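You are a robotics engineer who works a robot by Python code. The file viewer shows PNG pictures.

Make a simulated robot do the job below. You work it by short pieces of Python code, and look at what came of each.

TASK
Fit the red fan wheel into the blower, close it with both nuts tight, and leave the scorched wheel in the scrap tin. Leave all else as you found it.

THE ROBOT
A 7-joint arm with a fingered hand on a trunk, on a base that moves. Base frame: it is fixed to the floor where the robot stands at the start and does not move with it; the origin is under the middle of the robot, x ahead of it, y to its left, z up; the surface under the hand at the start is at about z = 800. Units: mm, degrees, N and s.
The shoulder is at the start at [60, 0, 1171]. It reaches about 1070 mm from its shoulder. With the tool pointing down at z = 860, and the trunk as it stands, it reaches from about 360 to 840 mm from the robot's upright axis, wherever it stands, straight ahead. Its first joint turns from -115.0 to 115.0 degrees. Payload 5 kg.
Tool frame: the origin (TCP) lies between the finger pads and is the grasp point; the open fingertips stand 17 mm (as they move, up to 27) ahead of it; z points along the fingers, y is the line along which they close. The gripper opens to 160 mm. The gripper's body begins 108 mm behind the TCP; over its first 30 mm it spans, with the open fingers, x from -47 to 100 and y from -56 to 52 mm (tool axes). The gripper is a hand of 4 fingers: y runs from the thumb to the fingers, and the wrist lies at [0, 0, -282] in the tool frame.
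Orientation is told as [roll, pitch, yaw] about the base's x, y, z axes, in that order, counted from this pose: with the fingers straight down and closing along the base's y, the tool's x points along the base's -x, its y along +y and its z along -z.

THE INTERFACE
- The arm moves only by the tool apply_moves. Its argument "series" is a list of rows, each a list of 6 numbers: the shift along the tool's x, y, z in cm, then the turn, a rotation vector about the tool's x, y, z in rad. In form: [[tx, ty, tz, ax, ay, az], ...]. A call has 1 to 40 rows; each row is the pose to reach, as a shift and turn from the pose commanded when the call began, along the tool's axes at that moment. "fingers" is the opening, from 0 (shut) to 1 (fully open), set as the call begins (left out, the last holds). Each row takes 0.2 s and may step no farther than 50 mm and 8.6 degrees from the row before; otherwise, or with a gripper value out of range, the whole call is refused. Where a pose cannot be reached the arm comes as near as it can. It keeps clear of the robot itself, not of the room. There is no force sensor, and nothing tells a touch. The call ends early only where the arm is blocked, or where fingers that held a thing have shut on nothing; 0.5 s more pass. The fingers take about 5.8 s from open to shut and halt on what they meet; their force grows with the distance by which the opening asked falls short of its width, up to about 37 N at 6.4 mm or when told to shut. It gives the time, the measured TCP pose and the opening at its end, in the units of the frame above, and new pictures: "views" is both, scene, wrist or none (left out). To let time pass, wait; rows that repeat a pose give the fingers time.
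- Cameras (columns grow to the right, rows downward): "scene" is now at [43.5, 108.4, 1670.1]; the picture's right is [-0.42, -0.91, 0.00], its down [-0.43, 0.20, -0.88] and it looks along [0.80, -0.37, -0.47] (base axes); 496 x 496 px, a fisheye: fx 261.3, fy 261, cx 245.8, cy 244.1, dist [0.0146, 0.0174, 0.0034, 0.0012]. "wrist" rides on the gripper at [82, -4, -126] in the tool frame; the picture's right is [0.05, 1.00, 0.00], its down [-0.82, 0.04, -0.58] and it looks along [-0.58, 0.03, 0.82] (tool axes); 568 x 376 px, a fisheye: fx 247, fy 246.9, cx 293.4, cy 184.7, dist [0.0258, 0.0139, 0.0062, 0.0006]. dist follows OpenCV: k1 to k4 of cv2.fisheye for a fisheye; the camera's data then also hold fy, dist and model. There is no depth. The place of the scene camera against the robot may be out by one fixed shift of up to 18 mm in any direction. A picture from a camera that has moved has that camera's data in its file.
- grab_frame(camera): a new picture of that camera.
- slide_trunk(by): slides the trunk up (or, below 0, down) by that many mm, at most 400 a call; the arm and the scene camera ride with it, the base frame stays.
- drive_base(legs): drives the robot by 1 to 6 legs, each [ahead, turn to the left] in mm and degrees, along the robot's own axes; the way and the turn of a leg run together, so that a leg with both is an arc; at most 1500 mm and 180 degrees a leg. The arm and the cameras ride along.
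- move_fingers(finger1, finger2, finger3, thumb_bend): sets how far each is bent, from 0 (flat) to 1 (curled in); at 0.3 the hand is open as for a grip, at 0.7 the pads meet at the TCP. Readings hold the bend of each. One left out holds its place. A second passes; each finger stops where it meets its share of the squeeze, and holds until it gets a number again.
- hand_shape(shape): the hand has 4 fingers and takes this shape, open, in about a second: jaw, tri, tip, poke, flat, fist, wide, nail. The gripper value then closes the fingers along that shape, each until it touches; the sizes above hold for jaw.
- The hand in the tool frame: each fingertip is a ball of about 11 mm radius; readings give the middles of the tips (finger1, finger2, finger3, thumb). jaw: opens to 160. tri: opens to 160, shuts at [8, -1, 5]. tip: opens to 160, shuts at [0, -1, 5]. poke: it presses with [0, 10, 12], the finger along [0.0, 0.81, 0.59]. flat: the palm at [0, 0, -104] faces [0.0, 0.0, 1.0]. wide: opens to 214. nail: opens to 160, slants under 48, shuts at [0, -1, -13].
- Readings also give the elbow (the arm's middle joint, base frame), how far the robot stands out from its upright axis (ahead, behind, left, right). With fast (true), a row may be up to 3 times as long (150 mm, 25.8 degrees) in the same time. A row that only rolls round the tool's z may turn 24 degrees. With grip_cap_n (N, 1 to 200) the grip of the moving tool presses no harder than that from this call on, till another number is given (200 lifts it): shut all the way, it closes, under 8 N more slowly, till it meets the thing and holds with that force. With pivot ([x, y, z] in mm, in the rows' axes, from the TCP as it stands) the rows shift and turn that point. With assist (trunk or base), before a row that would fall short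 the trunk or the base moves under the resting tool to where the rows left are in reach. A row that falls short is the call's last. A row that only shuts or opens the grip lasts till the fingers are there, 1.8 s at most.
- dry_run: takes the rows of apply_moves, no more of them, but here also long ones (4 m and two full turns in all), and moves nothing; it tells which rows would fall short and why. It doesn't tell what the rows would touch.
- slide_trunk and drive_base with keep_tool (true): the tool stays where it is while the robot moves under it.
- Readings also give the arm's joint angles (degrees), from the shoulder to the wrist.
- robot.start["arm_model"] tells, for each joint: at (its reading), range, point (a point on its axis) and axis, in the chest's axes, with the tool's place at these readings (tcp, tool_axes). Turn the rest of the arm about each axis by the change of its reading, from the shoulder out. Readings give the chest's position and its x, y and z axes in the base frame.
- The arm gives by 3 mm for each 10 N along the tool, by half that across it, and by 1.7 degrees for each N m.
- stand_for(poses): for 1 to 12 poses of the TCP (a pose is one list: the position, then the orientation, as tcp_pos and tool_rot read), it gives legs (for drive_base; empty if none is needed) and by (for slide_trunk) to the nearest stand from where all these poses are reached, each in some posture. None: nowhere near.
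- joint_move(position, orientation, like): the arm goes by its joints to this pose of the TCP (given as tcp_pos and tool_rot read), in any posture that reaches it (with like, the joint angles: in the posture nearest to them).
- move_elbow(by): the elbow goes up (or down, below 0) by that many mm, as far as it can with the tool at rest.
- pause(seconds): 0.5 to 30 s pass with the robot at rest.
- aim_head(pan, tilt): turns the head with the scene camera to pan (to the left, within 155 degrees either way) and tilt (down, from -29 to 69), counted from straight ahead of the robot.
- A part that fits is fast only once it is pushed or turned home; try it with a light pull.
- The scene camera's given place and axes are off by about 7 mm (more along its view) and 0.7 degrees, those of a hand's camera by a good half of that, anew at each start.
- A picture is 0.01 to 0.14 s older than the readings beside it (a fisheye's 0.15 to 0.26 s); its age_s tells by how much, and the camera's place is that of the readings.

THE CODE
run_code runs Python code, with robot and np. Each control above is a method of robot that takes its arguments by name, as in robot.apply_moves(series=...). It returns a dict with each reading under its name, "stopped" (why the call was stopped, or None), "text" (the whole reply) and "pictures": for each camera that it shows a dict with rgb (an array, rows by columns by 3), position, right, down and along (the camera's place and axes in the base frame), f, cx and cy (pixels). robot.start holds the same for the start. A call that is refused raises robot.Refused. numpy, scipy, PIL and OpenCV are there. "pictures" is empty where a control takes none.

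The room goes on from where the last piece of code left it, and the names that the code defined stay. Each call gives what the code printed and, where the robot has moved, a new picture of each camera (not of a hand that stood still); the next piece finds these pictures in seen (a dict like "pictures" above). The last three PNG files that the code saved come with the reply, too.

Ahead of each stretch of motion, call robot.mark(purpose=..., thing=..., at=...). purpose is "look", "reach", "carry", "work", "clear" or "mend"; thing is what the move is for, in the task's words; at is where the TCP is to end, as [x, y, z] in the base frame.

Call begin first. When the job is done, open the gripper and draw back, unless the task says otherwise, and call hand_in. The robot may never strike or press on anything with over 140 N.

Request:
begin()

```text
The code runs in /workdir/runs/start0.
time: 0.0
tcp_pos: [601.0, 185.7, 963.7]
tool_rot: [0.1, 0.0, 0.0]
grip_width: 160.2
shape: jaw
bend: [0.3, 0.3, 0.3, 0.3]
fingertips: [[29.7, 90.1, 7.1], [-0.3, 90.4, 7.3], [-29.4, 90.0, 7.4], [-0.1, -91.9, 4.2]]
joint angles: [-15.6, 33.8, 4.2, 96.9, -18.5, 57.7, -84.3]
elbow: [296.6, 68.8, 1469.0]
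trunk travel left (down, up): [-780.0, 210.0]
robot x, y, heading: [3.7, 2.0, 0.3]
stands out: [662.0, 302.0, 345.0, 345.0]
chest position: [0.2, -0.3, 1171.1]
chest axes: [[1.0, 0.0, -0.0001], [0.0, 1.0, -0.0001], [0.0001, 0.0001, 1.0]]
head pan, tilt: [-25.1, 28.2]
at 0 s; pictures: scene, wrist
```

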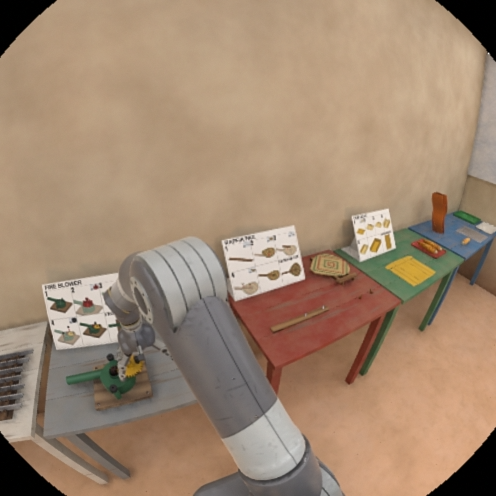

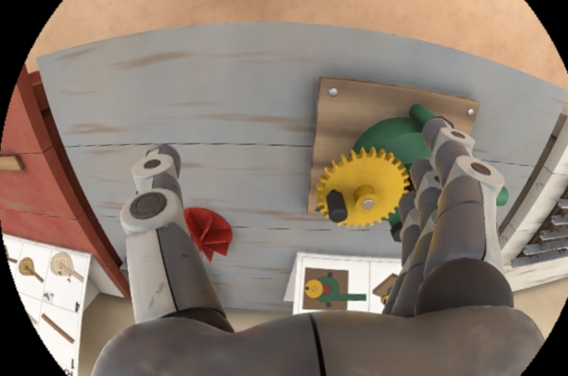

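```python
import cv2, json
from PIL import Image
print({k:v for k,v in robot.start.items() if k not in ('pictures','text')})
for k,p in robot.start['pictures'].items():
    print(k,{a:b for a,b in p.items() if a!='rgb'})
def save(p,name,box=None,s=3):
    im=Image.fromarray(p['rgb'] if isinstance(p,dict) else p)
    if box: im=im.crop(box)
    im=im.resize((int(im.width*s),int(im.height*s)),Image.LANCZOS); im.save(name)
S0=robot.start['pictures']['scene']; W0=robot.start['pictures']['wrist']
robot.mark(purpose="look",thing="blower and instruction sheet",at=robot.start['tcp_pos'])
r=robot.aim_head(pan=20,tilt=45)
S1=r['pictures']['scene']
print(r['text'])
save(S1,'a.png',s=2)
save(S1,'b.png',(150,150,350,350),s=5)
save(W0,'c.png',s=2.5)
```

```text
{'stopped': None, 'time': 0.0, 'tcp_pos': [601.0, 185.7, 963.7], 'tool_rot': [0.1, 0.0, 0.0], 'grip_width': 160.2, 'shape': 'jaw', 'bend': [0.3, 0.3, 0.3, 0.3], 'fingertips': [[29.7, 90.1, 7.1], [-0.3, 90.4, 7.3], [-29.4, 90.0, 7.4], [-0.1, -91.9, 4.2]], 'joint angles': [-15.6, 33.8, 4.2, 96.9, -18.5, 57.7, -84.3], 'elbow': [296.6, 68.8, 1469.0], 'trunk travel left (down, up)': [-780.0, 210.0], 'robot x, y, heading': [3.7, 2.0, 0.3], 'stands out': [662.0, 302.0, 345.0, 345.0], 'chest position': [0.2, -0.3, 1171.1], 'chest axes': [[1.0, 0.0, -0.0001], [0.0, 1.0, -0.0001], [0.0001, 0.0001, 1.0]], 'head pan, tilt': [-25.1, 28.2], 'arm_model': {'at': [-15.6, 33.77, 4.21, 96.92, -18.51, 57.72, -84.29], 'range': [[-112.0, 112.0], [-18.0, 155.0], [-147.0, 147.0], [2.0, 147.0], [-164.0, 164.0], [-164.0, 164.0], [-172.0, 172.0]], 'point': [[59.9, -0.1, -99.9], [59.9, -0.1, 0.1], [122.1, 17.2, 96.6], [297.8, 69.3, 299.8], [411.7, 110.9, 247.9], [601.1, 184.1, 74.0], [601.1, 184.1, 4.0]], 'axis': [[0.0001, 0.0001, -1.0], [-0.2689, 0.9632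, 0.0001], [0.5354, 0.1494, 0.8313], [-0.327, 0.9441, 0.041], [0.7085, 0.2736, -0.6505], [-0.086, 0.8617, -0.5002], [0.0002, 0.0, -1.0]], 'slides': [False, False, False, False, False, False, False], 'tcp': [601.2, 184.1, -207.7], 'tool_axes': [[-1.0, 0.0002, -0.0002], [0.0002, 1.0, 0.0], [0.0002, 0.0, -1.0]]}}
scene {'position': array([  43.5,  108.4, 1670.1]), 'right': array([-4.239e-01, -9.057e-01,  1.000e-04]), 'down': array([-0.428 ,  0.2002, -0.8814]), 'along': array([ 0.7982, -0.3737, -0.4725]), 'f': 261.3, 'cx': 245.8, 'cy': 244.1, 'fy': 261.0, 'dist': array([0.0146, 0.0174, 0.0034, 0.0012]), 'model': 'fisheye', 'age_s': 0.252}
wrist {'position': array([ 518.8,  178.8, 1088.4]), 'right': array([-5.150e-02,  9.987e-01, -2.000e-04]), 'down': array([0.8152, 0.0422, 0.5776]), 'along': array([ 0.5769,  0.0296, -0.8163]), 'f': 247.0, 'cx': 293.4, 'cy': 184.7, 'fy': 246.9, 'dist': array([0.0258, 0.0139, 0.0062, 0.0006]), 'model': 'fisheye', 'age_s': 0.26}
time: 1.5
tcp_pos: [601.0, 185.7, 963.7]
tool_rot: [0.1, 0.0, 0.0]
grip_width: 160.2
shape: jaw
bend: [0.3, 0.3, 0.3, 0.3]
fingertips: [[29.7, 90.1, 7.1], [-0.3, 90.4, 7.3], [-29.4, 90.0, 7.4], [-0.1, -91.9, 4.2]]
joint angles: [-15.6, 33.8, 4.2, 96.9, -18.5, 57.7, -84.3]
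elbow: [296.6, 68.8, 1469.0]
trunk travel left (down, up): [-780.0, 210.0]
robot x, y, heading: [3.7, 2.0, 0.3]
stands out: [662.0, 302.0, 345.0, 345.0]
chest position: [0.2, -0.2, 1171.1]
chest axes: [[1.0, 0.0, -0.0001], [0.0, 1.0, -0.0001], [0.0001, 0.0001, 1.0]]
head pan, tilt: [19.9, 44.9]
at 2 s; pictures: scene, wrist, a.png, b.png, c.png
```

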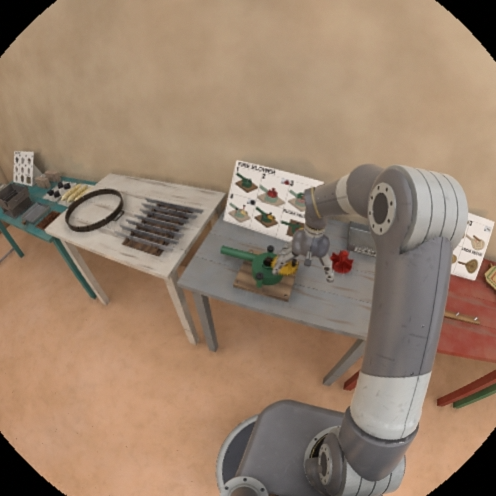

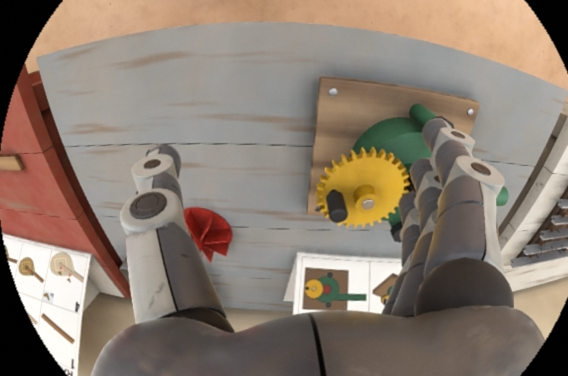

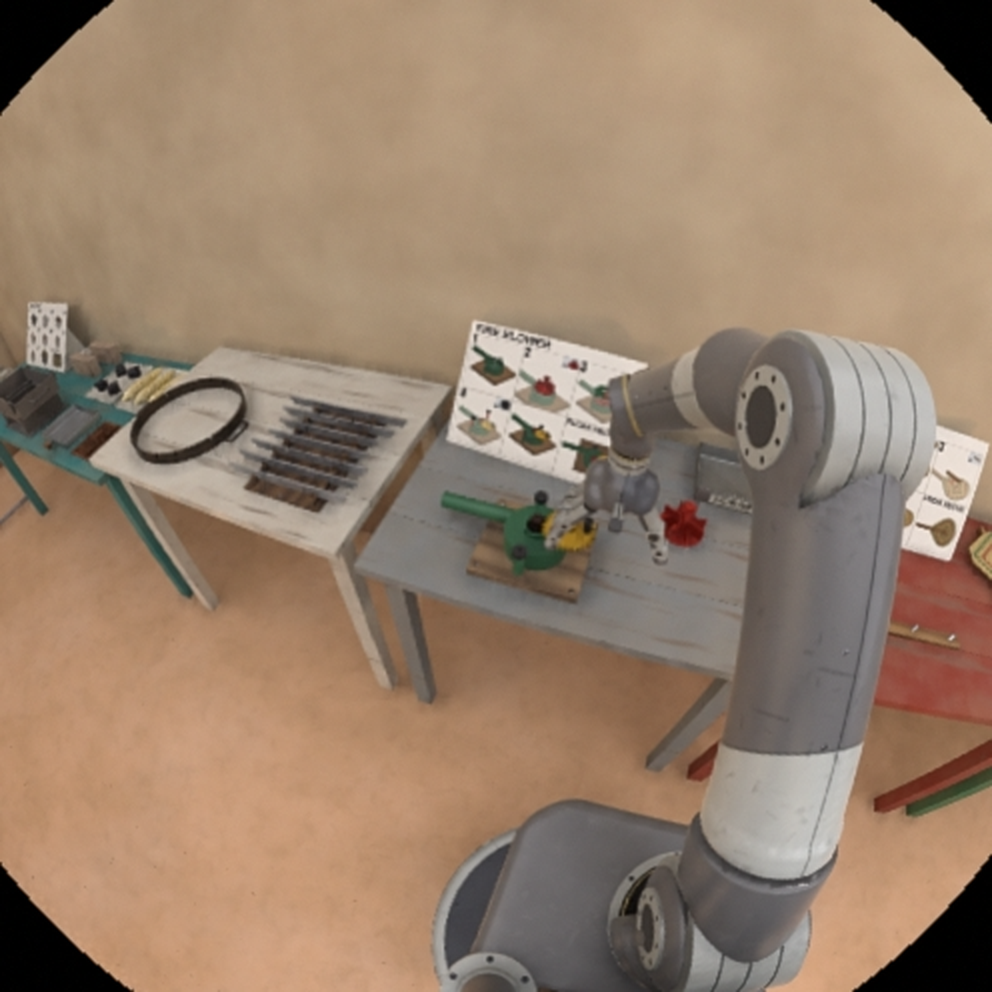

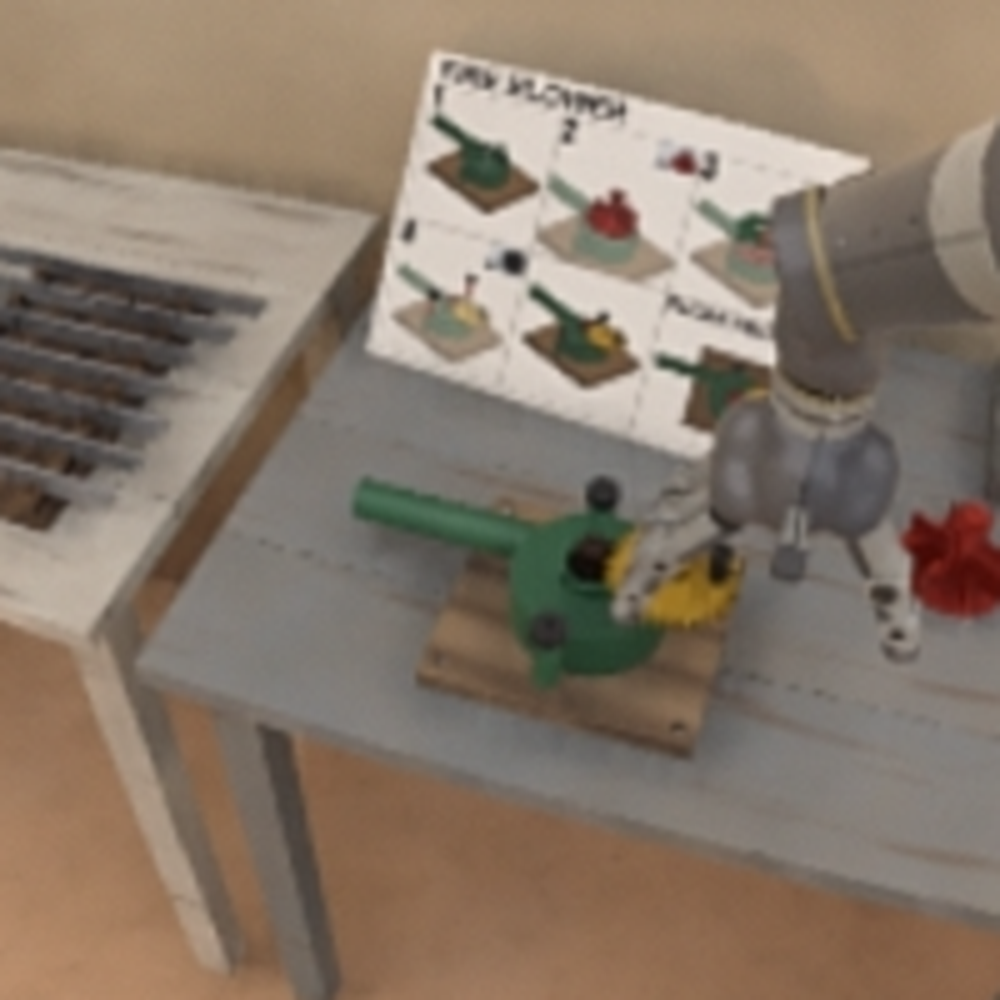

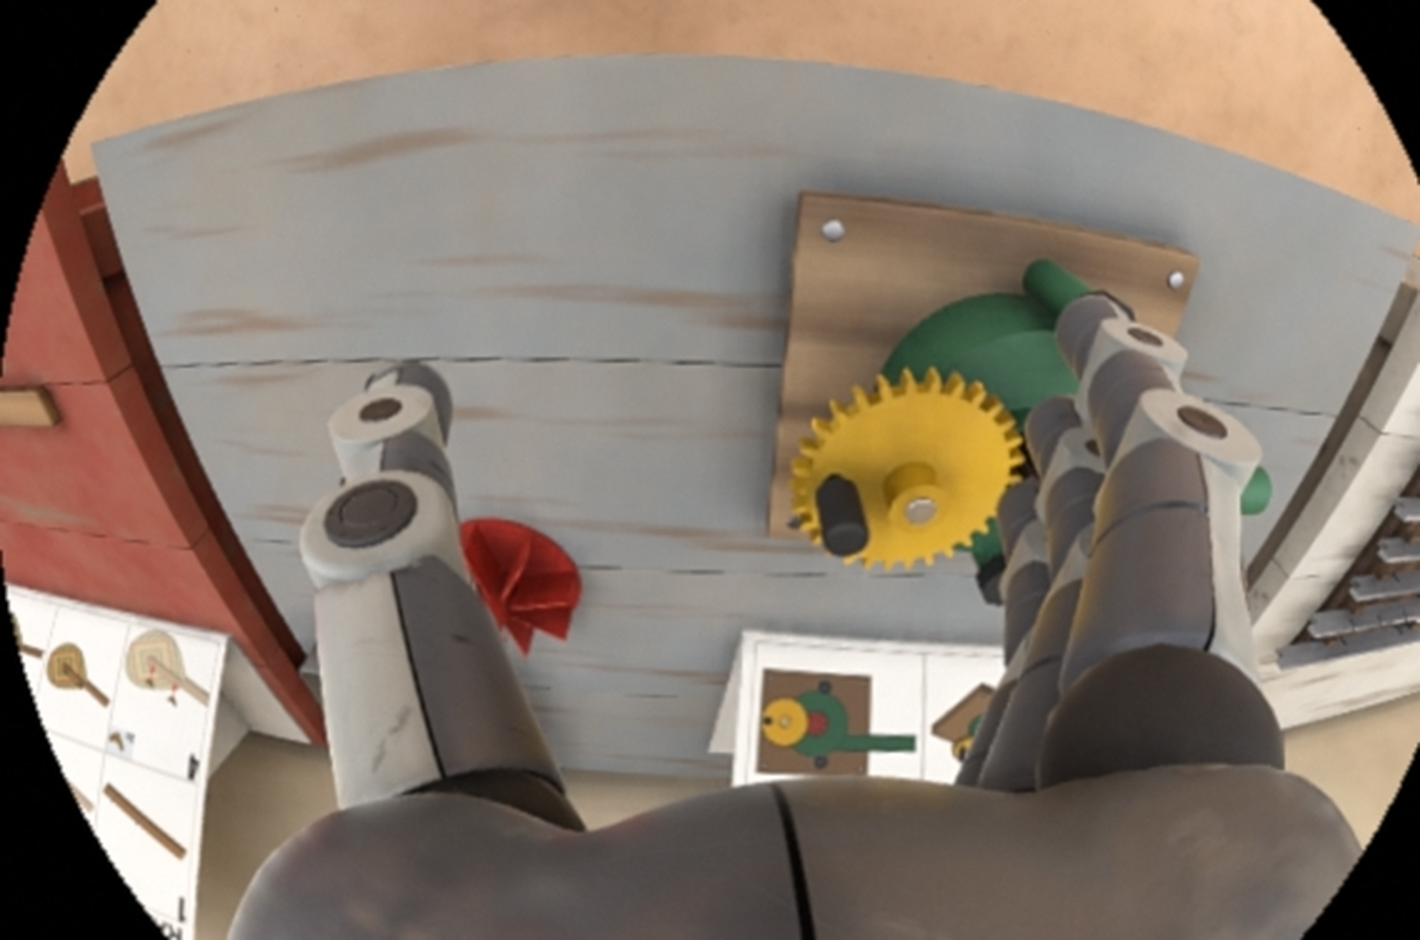

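```python
from scipy.spatial.transform import Rotation as Rot
def KD(p): return np.array([[p['f'],0,p['cx']],[0,p['fy'],p['cy']],[0,0,1.]]),np.array(p['dist'],float)
def RC(p): return np.stack([p['right'],p['down'],p['along']],1).astype(float)
def ray(p,uv):
    u,v=uv; x=(u-p['cx'])/p['f']; y=(v-p['cy'])/p['fy']; td=np.hypot(x,y); k=p['dist']; t=td
    for _ in range(20):
        f=t*(1+k[0]*t**2+k[1]*t**4+k[2]*t**6+k[3]*t**8)-td
        t-=f/(1+3*k[0]*t**2+5*k[1]*t**4+7*k[2]*t**6+9*k[3]*t**8)
    d=np.array([np.sin(t)*x/max(td,1e-9),np.sin(t)*y/max(td,1e-9),np.cos(t)])
    d=RC(p)@d; return d/np.linalg.norm(d)
def proj(p,P):
    P=np.asarray(P,float); q=(P-p['position'])@RC(p); r=np.hypot(q[...,0],q[...,1]); t=np.arctan2(r,q[...,2]); k=p['dist']
    td=t*(1+k[0]*t**2+k[1]*t**4+k[2]*t**6+k[3]*t**8); r=np.maximum(r,1e-9)
    return np.stack([p['cx']+p['f']*td*q[...,0]/r,p['cy']+p['fy']*td*q[...,1]/r],-1)
def onz(p,uv,z):
    d=ray(p,uv); return p['position']+d*(z-p['position'][2])/d[2]
def tri(*obs):
    A=np.zeros((3,3));b=np.zeros(3)
    for p,uv in obs:
        d=ray(p,uv);M=np.eye(3)-np.outer(d,d);A+=M;b+=M@p['position']
    X=np.linalg.solve(A,b)
    return X.round(1),[ (proj(p,X)-uv).round(1).tolist() for p,uv in obs]
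def ortho(p,z,x0,x1,y0,y1,s=2,grid=50):
    # picture: up=+x, left=+y
    xs=np.arange(x1,x0,-1/s); ys=np.arange(y1,y0,-1/s)
    X,Y=np.meshgrid(xs,ys,indexing='ij'); uv=proj(p,np.stack([X,Y,np.full_like(X,z)],-1)).astype(np.float32)
    im=cv2.remap(p['rgb'],uv[...,0],uv[...,1],cv2.INTER_CUBIC)
    if grid:
        ov=im.copy()
        for x in range(int(np.ceil(x0/grid))*grid,int(x1)+1,grid):
            r=int(round((x1-x)*s)); cv2.line(ov,(0,r),(im.shape[1],r),(0,255,255),1); cv2.putText(ov,str(x),(2,r-2),0,.45,(255,255,255),1); cv2.putText(im,str(x),(2,r-2),0,.45,(255,255,255),1)
        for y in range(int(np.ceil(y0/grid))*grid,int(y1)+1,grid):
            c=int(round((y1-y)*s)); cv2.line(ov,(c,0),(c,im.shape[0]),(0,255,255),1); cv2.putText(ov,str(y),(c+2,12),0,.45,(255,255,255),1); cv2.putText(im,str(y),(c+2,12),0,.45,(255,255,255),1)
        im=cv2.addWeighted(im,.65,ov,.35,0)
    return im
def persp(p,P,half=100,n=900,up=(0,0,1)):
    # rectified view centred on point P, +-half mm at its range
    a=np.asarray(P,float)-p['position']; D=np.linalg.norm(a); a/=D
    r=np.cross(a,up); r/=np.linalg.norm(r); d=np.cross(a,r)
    t=np.linspace(-half,half,n); U,V=np.meshgrid(t,t)
    Q=np.asarray(P,float)+U[...,None]*r+V[...,None]*d
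    uv=proj(p,Q).astype(np.float32)
    return cv2.remap(p['rgb'],uv[...,0],uv[...,1],cv2.INTER_CUBIC)
np.set_printoptions(suppress=True,precision=2,linewidth=150)
def b2(u,v): return (150+(u+.5)/5-.5,150+(v+.5)/5-.5)
def c2(u,v): return ((u+.5)/2.5-.5,(v+.5)/2.5-.5)
print('screw R',tri((S1,b2(678,727)),(W0,c2(833,230))))
print('screw L',tri((S1,b2(437,660)),(W0,c2(1176,279))))
print('crank top',tri((S1,b2(722,553)),(W0,c2(845,538))))
print('spout',tri((S1,b2(362,497)),(W0,c2(1262,490))))
for n,uv,z in [('far nut',b2(603,492),880),('near nut',b2(548,628),880),('red',b2(962,570),815),('hub',b2(590,556),880)]: print(n,onz(S1,uv,z))
print({a:b for a,b in S1.items() if a!='rgb'})
Image.fromarray(ortho(S1,800,400,1100,-300,650,s=1.2)).save('a.png')
Image.fromarray(ortho(W0,800,400,1100,-300,650,s=1.2)).save('b.png')
save(S0,'c.png',(30,260,190,420),s=6)
```

```text
screw R (array([577.2, 228.6, 849. ]), [[1.9, 1.3], [8.0, 3.1]])
screw L (array([589.7, 425.7, 816.5]), [[0.8, 2.8], [4.2, 7.3]])
crank top (array([716.9, 241.4, 880.9]), [[-0.4, 2.2], [0.2, 7.4]])
spout (array([708.8, 543.9, 842.9]), [[-0.4, 2.4], [0.7, 6.0]])
far nut [761.89 349.52 880.  ]
near nut [613.1  348.37 880.  ]
red [840.08  39.79 815.  ]
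hub [691.74 339.61 880.  ]
{'position': array([  34.1,  190.9, 1638.7]), 'right': array([ 0.34, -0.94,  0.  ]), 'down': array([-0.66, -0.24, -0.71]), 'along': array([ 0.67,  0.24, -0.71]), 'f': 261.3, 'cx': 245.8, 'cy': 244.1, 'fy': 261.0, 'dist': array([0.01, 0.02, 0.  , 0.  ]), 'model': 'fisheye', 'age_s': 0.232}
at 2 s; pictures: a.png, b.png, c.png
```

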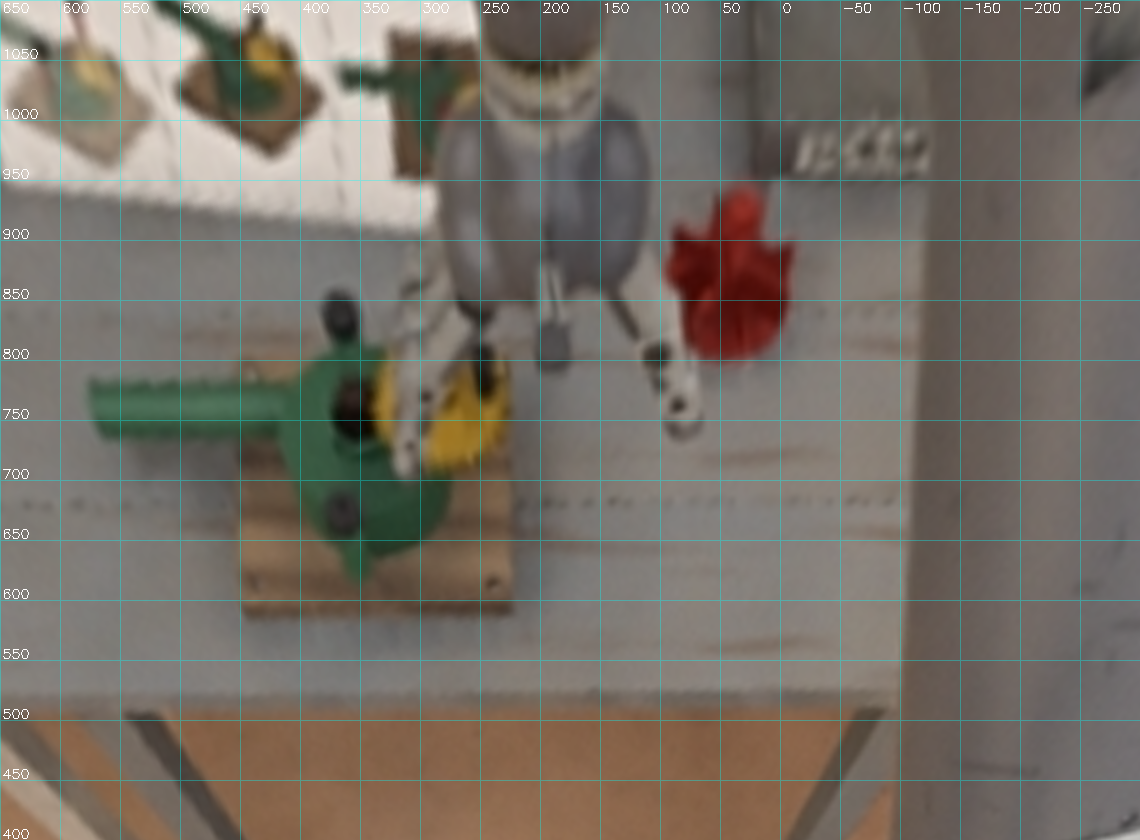

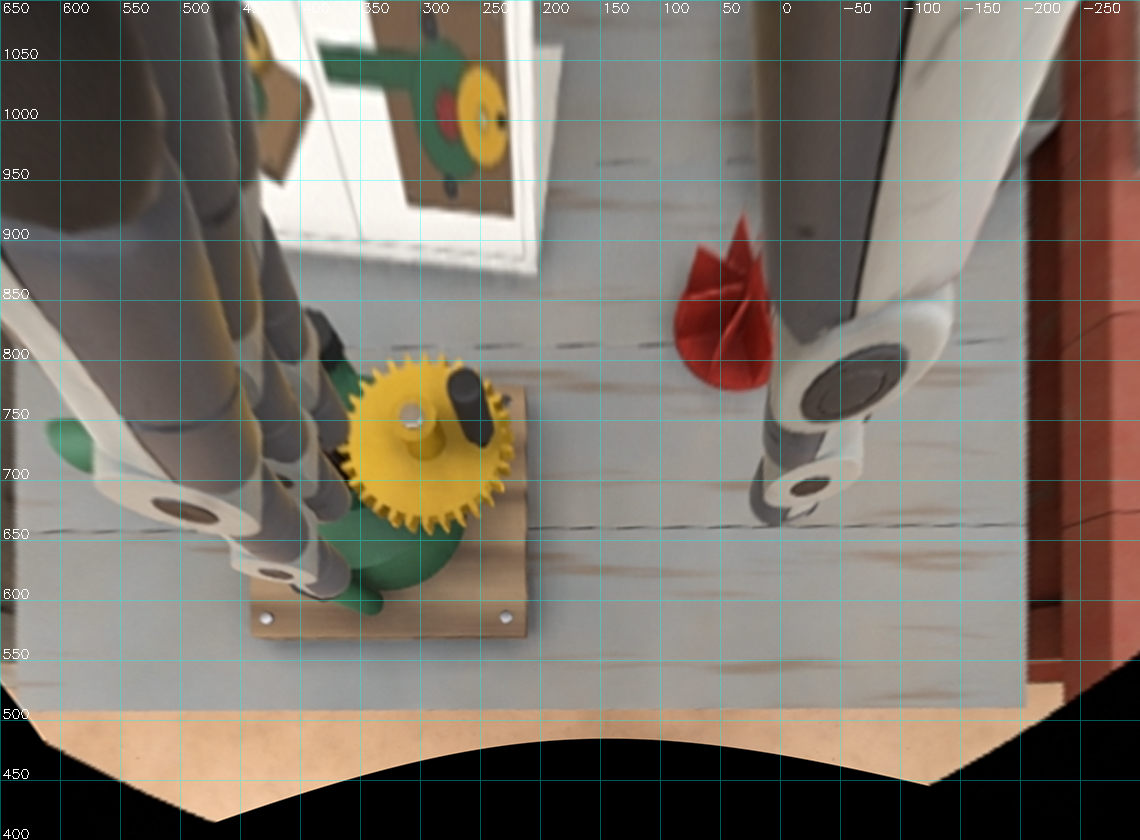

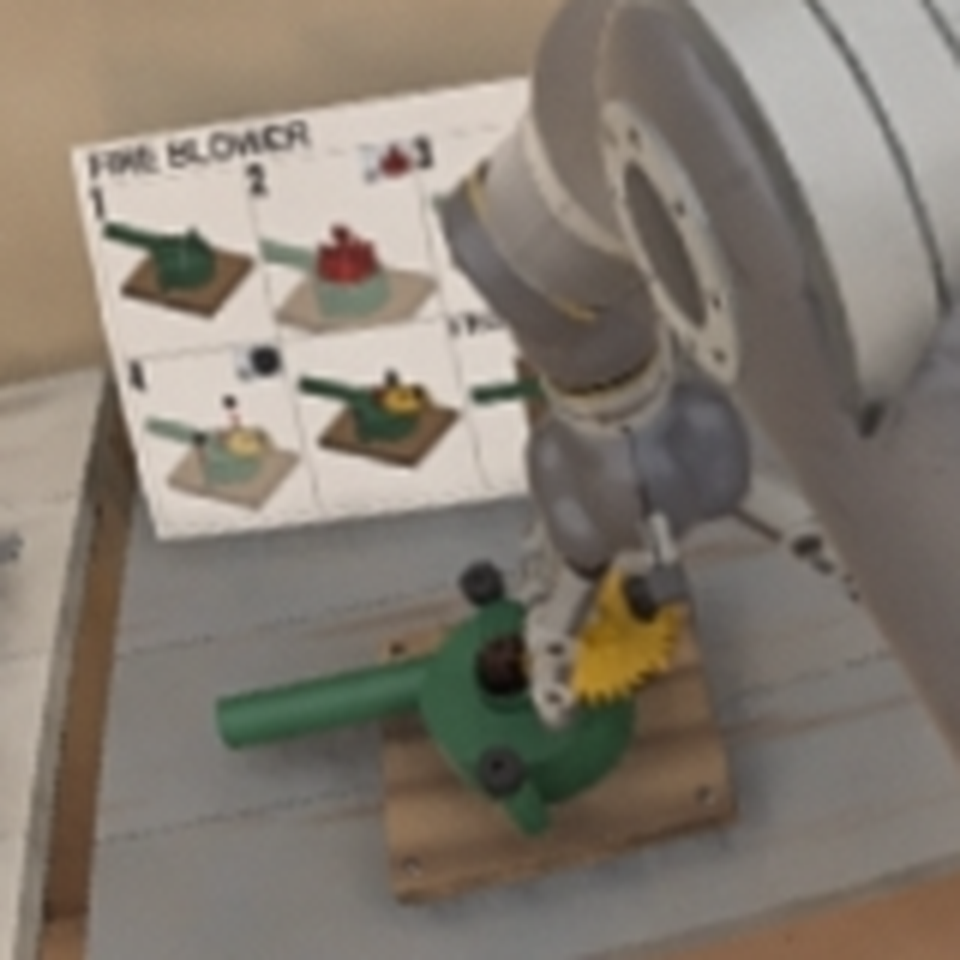

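```python
print('leg foot R',onz(S1,(327,384),0),'leg foot L',onz(S1,(213,351),0))
for z in (150,250,350): print(z,[onz(S1,uv,z).round() for uv in [(257,416),(235,428),(220,450),(217,475)]])
print(robot.stand_for(poses=[[600,345,880,0,0,0],[755,345,880,0,0,0],[820,45,850,0,0,0],[985,-60,860,0,0,0],[985,-60,960,0,0,0]]))
save(S1,'a.png',(170,300,430,496),s=4)
save(S1,'b.png',(300,200,400,300),s=9)
Image.fromarray(persp(W0,[680,300,860],half=130,n=1000)).save('c.png')
```

```text
leg foot R [ 582.64 -152.1     0.  ] leg foot L [569.5  614.27   0.  ]
150 [array([243., 204., 150.]), array([141., 290., 150.]), array([  1., 318., 150.]), array([-128.,  283.,  150.])]
250 [array([229., 203., 250.]), array([134., 283., 250.]), array([  3., 310., 250.]), array([-117.,  277.,  250.])]
350 [array([215., 202., 350.]), array([127., 276., 350.]), array([  6., 301., 350.]), array([-106.,  271.,  350.])]
{'stopped': None, 'text': 'legs: [[0.0, 14.0], [309.2, 0.0], [0.0, -14.0]]\nby: 0.0', 'legs': [[0.0, 14.0], [309.2, 0.0], [0.0, -14.0]], 'by': 0.0, 'pictures': {}}
at 2 s; pictures: scene, wrist, a.png, b.png, c.png
```

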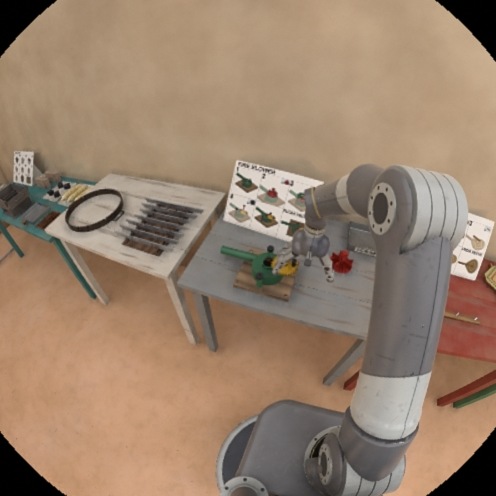

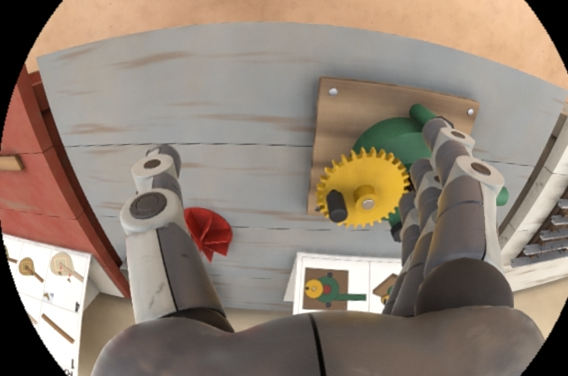

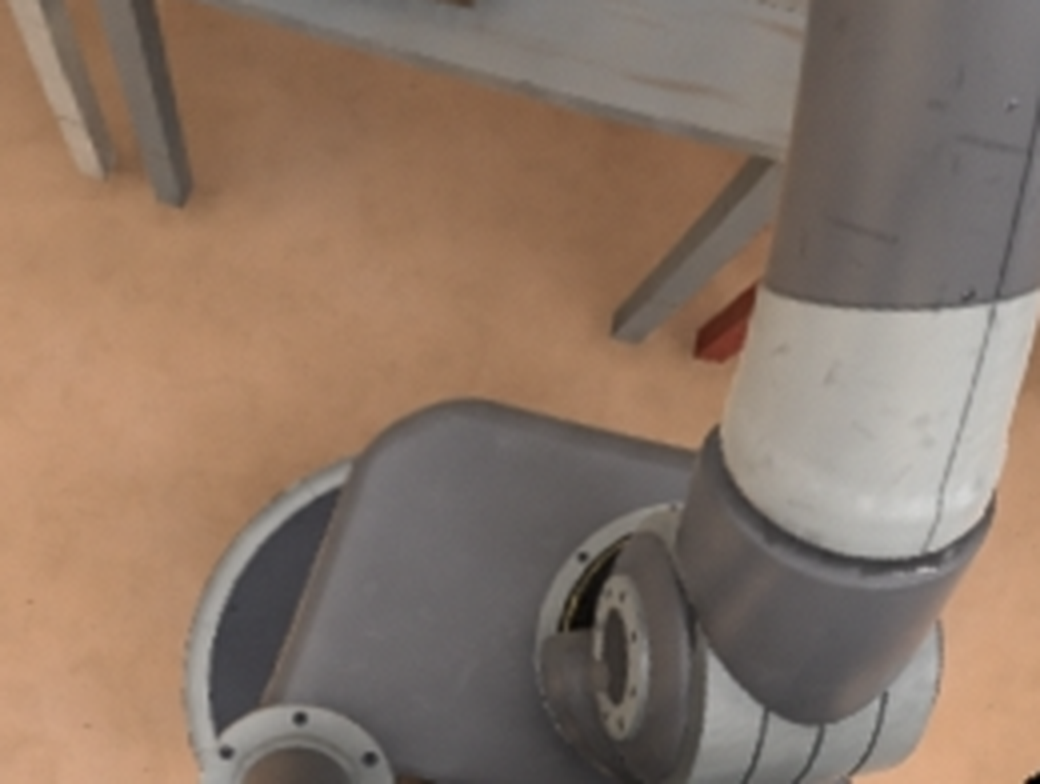

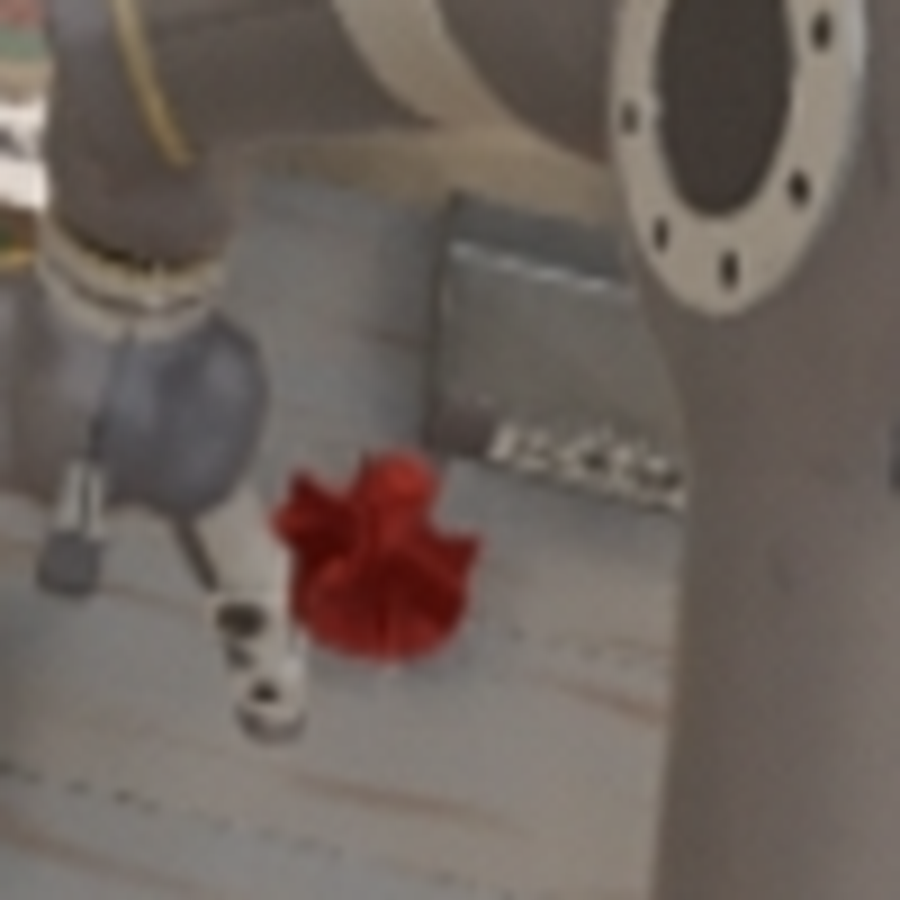

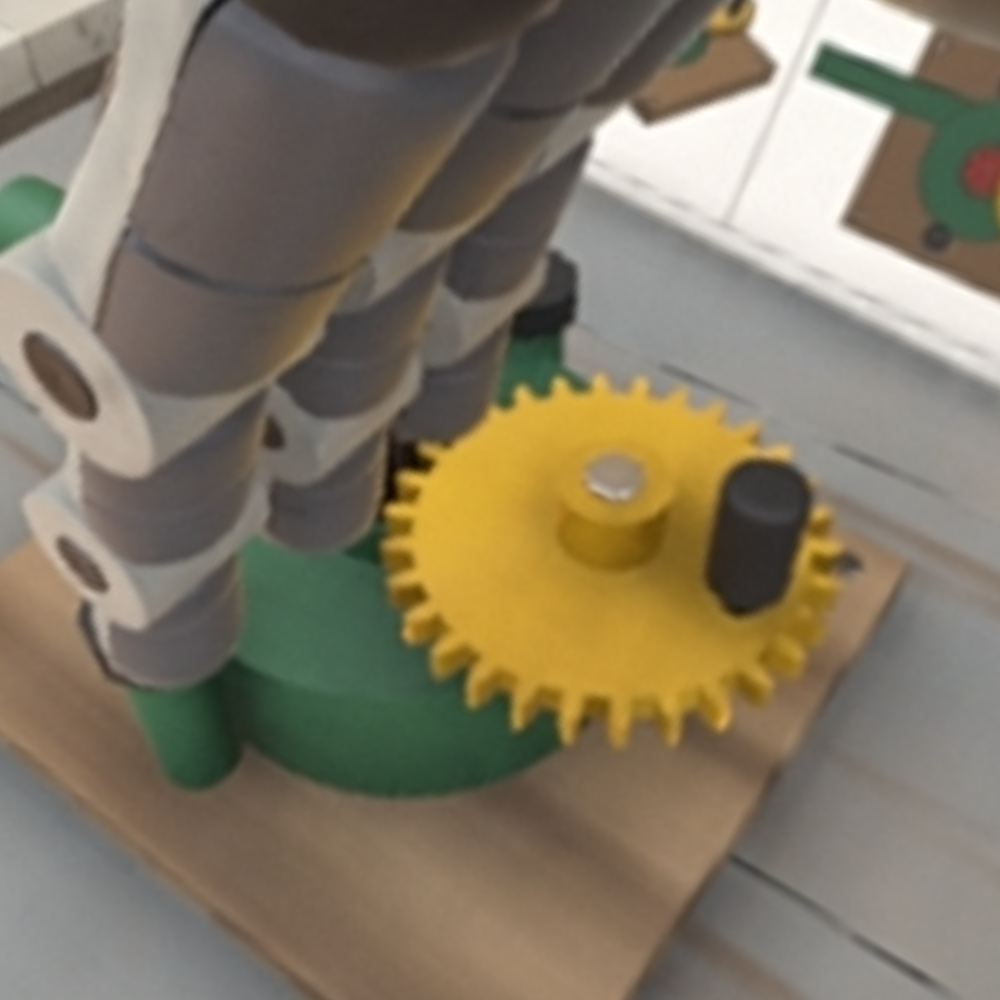

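```python
robot.mark(purpose="reach",thing="blower",at=[601,186,964])
r=robot.drive_base(legs=[[215,12]],keep_tool=True)
print(r['text'])
```

```text
time: 6.7
tcp_pos: [603.3, 188.1, 963.0]
tool_rot: [0.3, -0.1, 0.4]
grip_width: 160.2
shape: jaw
bend: [0.3, 0.3, 0.3, 0.3]
fingertips: [[30.1, 89.3, 6.6], [-0.4, 90.1, 5.3], [-29.5, 90.3, 5.9], [-0.1, -91.9, 4.2]]
joint angles: [-10.1, 9.7, 2.3, 135.6, -10.9, 40.1, -75.5]
elbow: [370.7, 74.1, 1546.3]
trunk travel left (down, up): [-780.0, 210.0]
robot x, y, heading: [220.7, 29.2, 12.4]
stands out: [475.0, 302.0, 345.0, 345.0]
chest position: [217.9, 22.9, 1171.5]
chest axes: [[0.9768, 0.2141, 0.0002], [-0.2141, 0.9768, 0.0], [-0.0002, 0.0, 1.0]]
head pan, tilt: [20.0, 44.9]
at 7 s; pictures: scene, wrist
```

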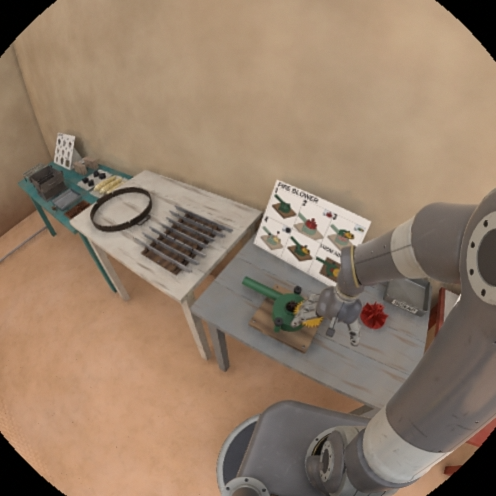

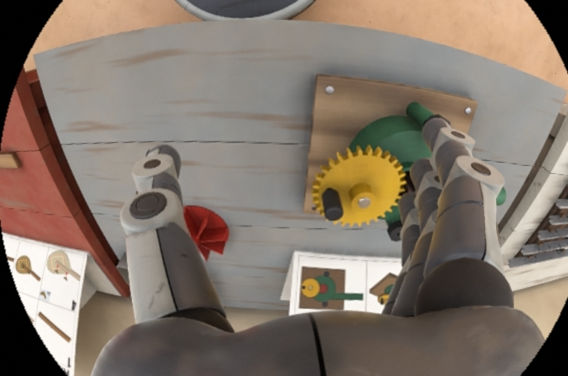

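```python
R0=np.diag([-1.,1,-1])
def RM(rpy): return Rot.from_euler('xyz',rpy,degrees=True).as_matrix()@R0
def RPY(R): return Rot.from_matrix(R@R0.T).as_euler('xyz',degrees=True)
CMD={'p':np.array(r['tcp_pos'],float),'e':np.array(r['tool_rot'],float)}
LOG=[]
def rec(r,name=None):
    d={'p':np.array(r['tcp_pos']),'e':np.array(r['tool_rot']),'tips':np.array(r['fingertips']),'w':r['grip_width'],'W':r['pictures'].get('wrist'),'S':r['pictures'].get('scene'),'cmd':(CMD['p'].copy(),CMD['e'].copy()),'j':r['joint angles'],'name':name}
    LOG.append(d); return d
def show(r):
    print('#%d t'%(len(LOG)-1),r['time'],'stop',r['stopped'],'p',r['tcp_pos'],'e',r['tool_rot'],'cmd',CMD['p'].round(1),CMD['e'].round(1),'w',r['grip_width'],'j',r['joint angles'])
def path(wps,step=30,rstep=7.5,zstep=22):
    # wps: [(pos,euler[,step])]; euler yaw is unwrapped
    P=[];p0=CMD['p'];e0=CMD['e']
    for wp in wps:
        p1=np.array(wp[0],float);e1=np.array(wp[1],float); st=wp[2] if len(wp)>2 else step
        d=np.linalg.norm(p1-p0); a=np.linalg.norm(e1-e0)
        rs=zstep if (d<1e-6 and np.allclose(e0[:2],0) and np.allclose(e1[:2],0)) else rstep
        n=max(1,int(np.ceil(max(d/st,a/rs)-1e-9)))
        for i in range(1,n+1): P.append((p0+(p1-p0)*i/n,e0+(e1-e0)*i/n))
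        p0,e0=p1,e1
    return P
def rows(P):
    Ra=RM(CMD['e']); return [list(map(float,np.r_[Ra.T@(p-CMD['p'])/10,Rot.from_matrix(Ra.T@RM(e)).as_rotvec()])) for p,e in P]
def run(P,name=None,**kw):
    r=robot.apply_moves(series=rows(P),**kw)
    CMD['p'],CMD['e']=np.array(P[-1][0],float),np.array(P[-1][1],float)
    d=rec(r,name); show(r); d['r']=r
    if r['stopped']: print(r['text'])
    return d
def go(*wps,step=30,name=None,**kw): return run(path(wps,step),name,**kw)
robot.mark(purpose="look",thing="blower",at=r['tcp_pos'])
r=robot.aim_head(pan=-3,tilt=55); S2=r['pictures']['scene']
g=robot.grab_frame(camera='wrist'); print(g.keys())
r['pictures']['wrist']=g['pictures']['wrist']; rec(r)
robot.mark(purpose="reach",thing="near nut",at=[600,340,965])
d=go(([615,340,975],[0,0,0]),views='both')
print(d['r']['text'])
save(d['W'],'a.png',s=2.5)
Image.fromarray(persp(S2,[940,400,900],half=220,n=1000)).save('b.png')
Image.fromarray(ortho(S2,790,450,1150,-300,650,s=1.2)).save('c.png')
```

```text
dict_keys(['stopped', 'text', 'taken', 'pictures'])
#1 t 9.5 stop None p [614.9, 337.4, 974.1] e [-0.4, 0.0, 0.1] cmd [615. 340. 975.] [ 0.  0. -0.] w 160.2 j [-23.3, 19.2, 7.1, 119.2, -16.6, 48.8, -57.8]
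time: 9.5
tcp_pos: [614.9, 337.4, 974.1]
tool_rot: [-0.4, 0.0, 0.1]
grip_width: 160.2
shape: jaw
bend: [0.3, 0.3, 0.3, 0.3]
fingertips: [[30.1, 89.3, 6.6], [-0.4, 90.1, 5.3], [-29.5, 90.3, 5.9], [-0.1, -91.9, 4.2]]
joint angles: [-23.3, 19.2, 7.1, 119.2, -16.6, 48.8, -57.8]
elbow: [408.2, 131.9, 1524.0]
joints allow a turn about the tool's z of: [350.0, -140.0]
trunk travel left (down, up): [-780.0, 210.0]
robot x, y, heading: [220.6, 29.2, 12.3]
stands out: [518.0, 302.0, 345.0, 345.0]
chest position: [218.2, 23.3, 1171.5]
chest axes: [[0.9769, 0.2136, -0.0001], [-0.2136, 0.9769, -0.0004], [0.0, 0.0004, 1.0]]
head pan, tilt: [-3.1, 55.0]
at 10 s; pictures: scene, wrist, a.png, b.png, c.png
```

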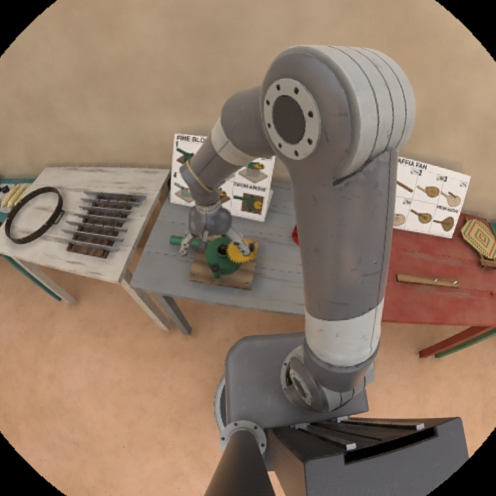

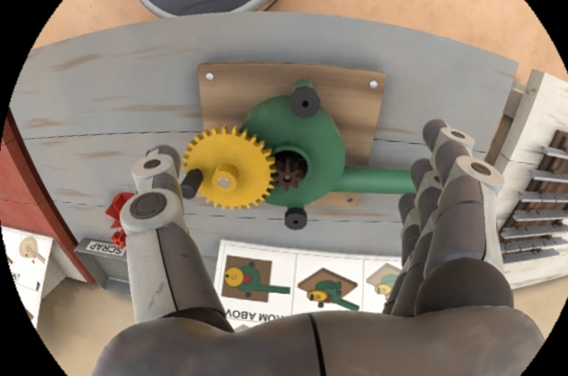

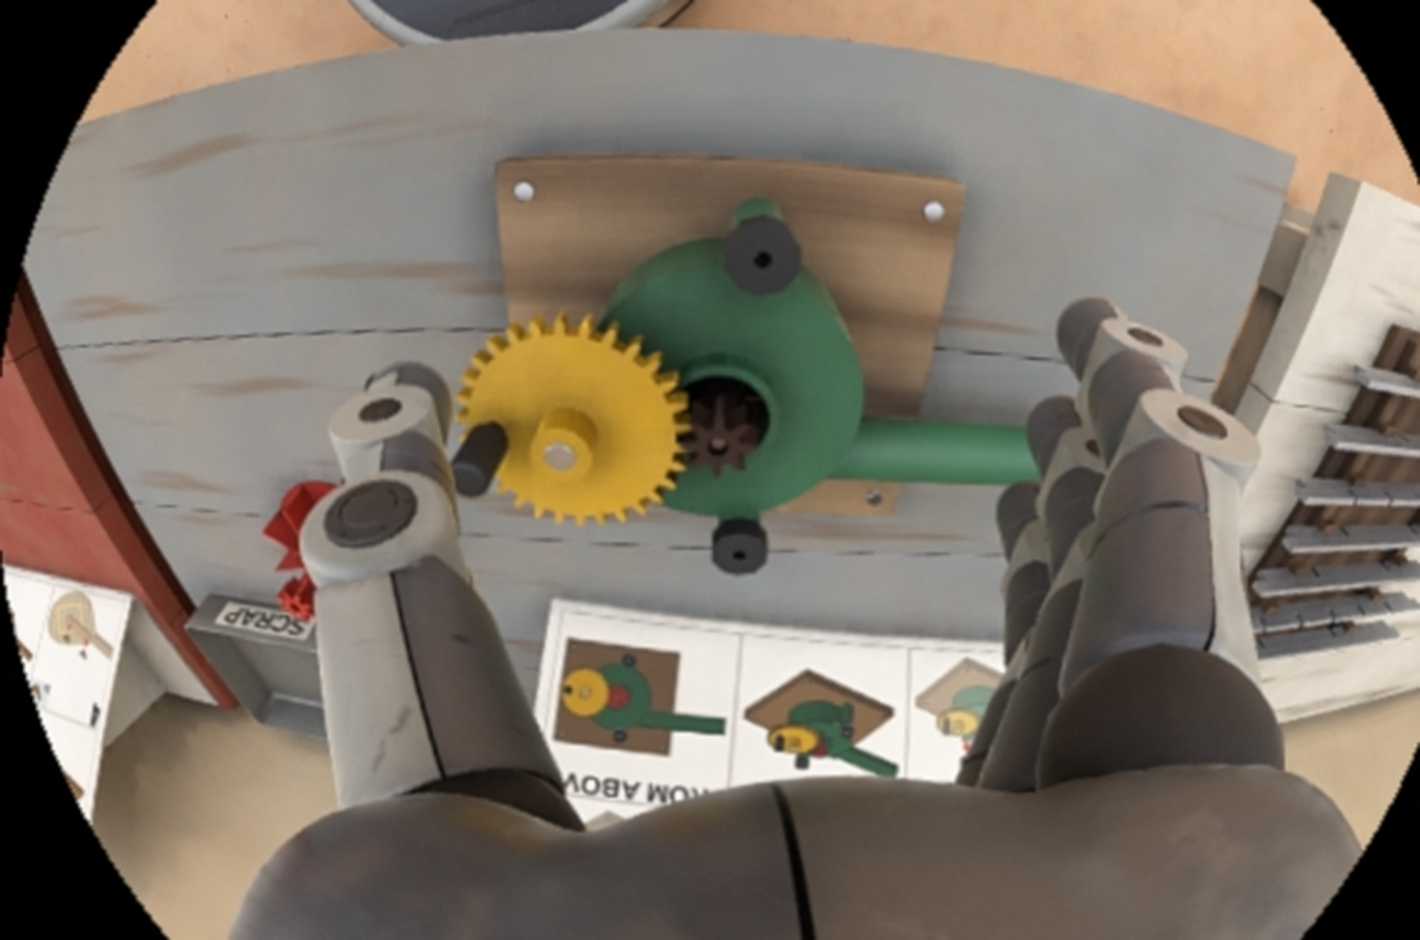

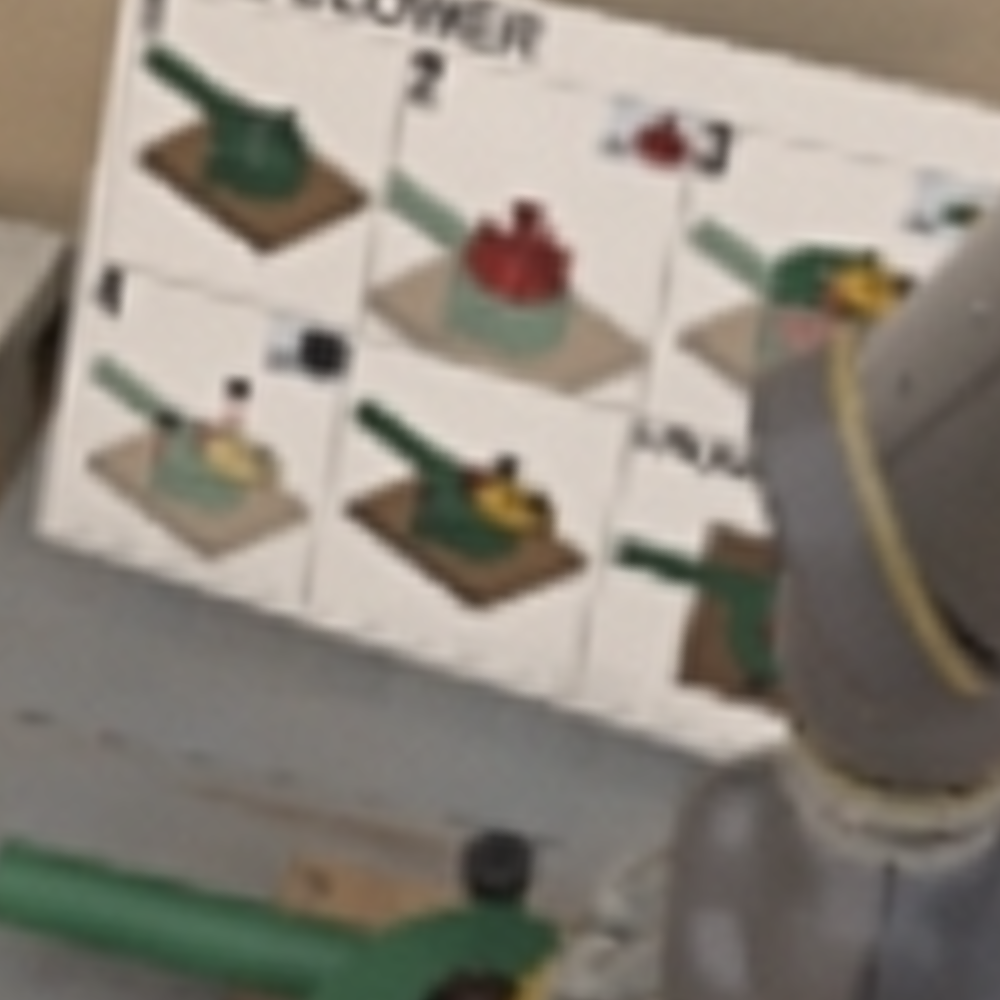

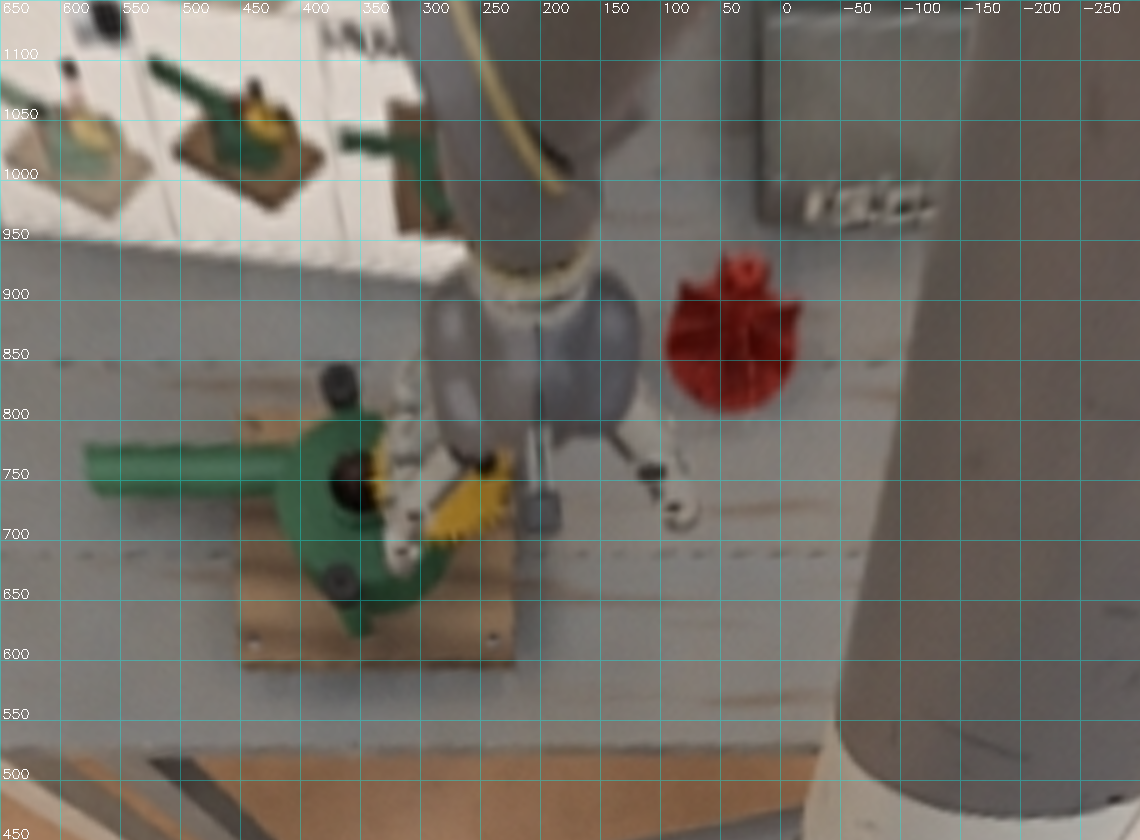

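```python
def crop(p,c,h=30,s=8,marks=()):
    u,v=int(round(c[0])),int(round(c[1]))
    im=np.array(Image.fromarray(p['rgb']).crop((u-h,v-h,u+h,v+h)).resize((2*h*s,2*h*s),Image.BICUBIC))
    for k in range(-h,h):
        if (u+k)%10==0: x=int((k+h+.5)*s); cv2.line(im,(x,0),(x,8),(0,255,255),1); cv2.putText(im,str(u+k),(x-12,20),0,.4,(0,255,255),1)
        if (v+k)%10==0: y=int((k+h+.5)*s); cv2.line(im,(0,y),(8,y),(0,255,255),1); cv2.putText(im,str(v+k),(10,y+4),0,.4,(0,255,255),1)
    for m in marks:
        cv2.circle(im,(int((m[0]-u+h+.5)*s),int((m[1]-v+h+.5)*s)),1,(0,255,255),-1)
    return im
def gam(im,g=.6): return (255*(im/255.)**g).astype(np.uint8)
def blob(p,c,h=5,bright=True):
    c=np.array(c,float)
    for _ in range(3):
        u,v=int(round(c[0])),int(round(c[1])); a=p['rgb'][v-h:v+h+1,u-h:u+h+1].astype(float)
        a=a[...,2] if bright else -a.mean(-1)
        w=np.clip(a-(np.median(np.r_[a[0],a[-1],a[:,0],a[:,-1]])*.6+a.max()*.4),0,None); w=np.minimum(w,w.max()*.4)
        yy,xx=np.mgrid[-h:h+1,-h:h+1]; c=np.array([u+(w*xx).sum()/w.sum(),v+(w*yy).sum()/w.sum()])
    return c
A,B=LOG[0]['W'],LOG[1]['W']
for n,a,b,h in [('sR',(329.5,90),c2(524,190),7),('sL',(468,110),c2(934,211),6),('pin',(363.5,202),c2(558,456),9)]:
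    a=blob(A,a,h);b=blob(B,b,h);print(n,a,b,tri((A,a),(B,b)))
Image.fromarray(gam(crop(B,(275,155),h=100,s=6))).save('a.png')
Image.fromarray(gam(crop(A,(385,170),h=100,s=6))).save('b.png')
for d in LOG:
    R=RM(d['e']); print(R.T@(d['W']['position']-d['p']), (R.T@RC(d['W'])).round(4).tolist())
```

```text
sR [330.21  88.66] [209.07  75.72] (array([585.2, 229.7, 795.8]), [[-0.1, 0.4], [0.1, -0.5]])
sL [468.24 109.82] [373.07  83.51] (array([584.9, 436.5, 792.1]), [[-0.0, 0.2], [0.0, -0.2]])
pin [365.04 201.88] [223.39 181.84] (array([677.4, 267.1, 893. ]), [[-0.1, 0.6], [0.1, -0.5]])
[  84.82   -5.76 -127.07] [[0.0517, -0.8143, -0.5782], [0.9987, 0.0431, 0.0286], [0.0016, -0.5789, 0.8153]]
[  85.11   -4.54 -127.57] [[0.0549, -0.8149, -0.5769], [0.9984, 0.0438, 0.0331], [-0.0017, -0.5779, 0.8161]]
at 10 s; pictures: a.png, b.png
```

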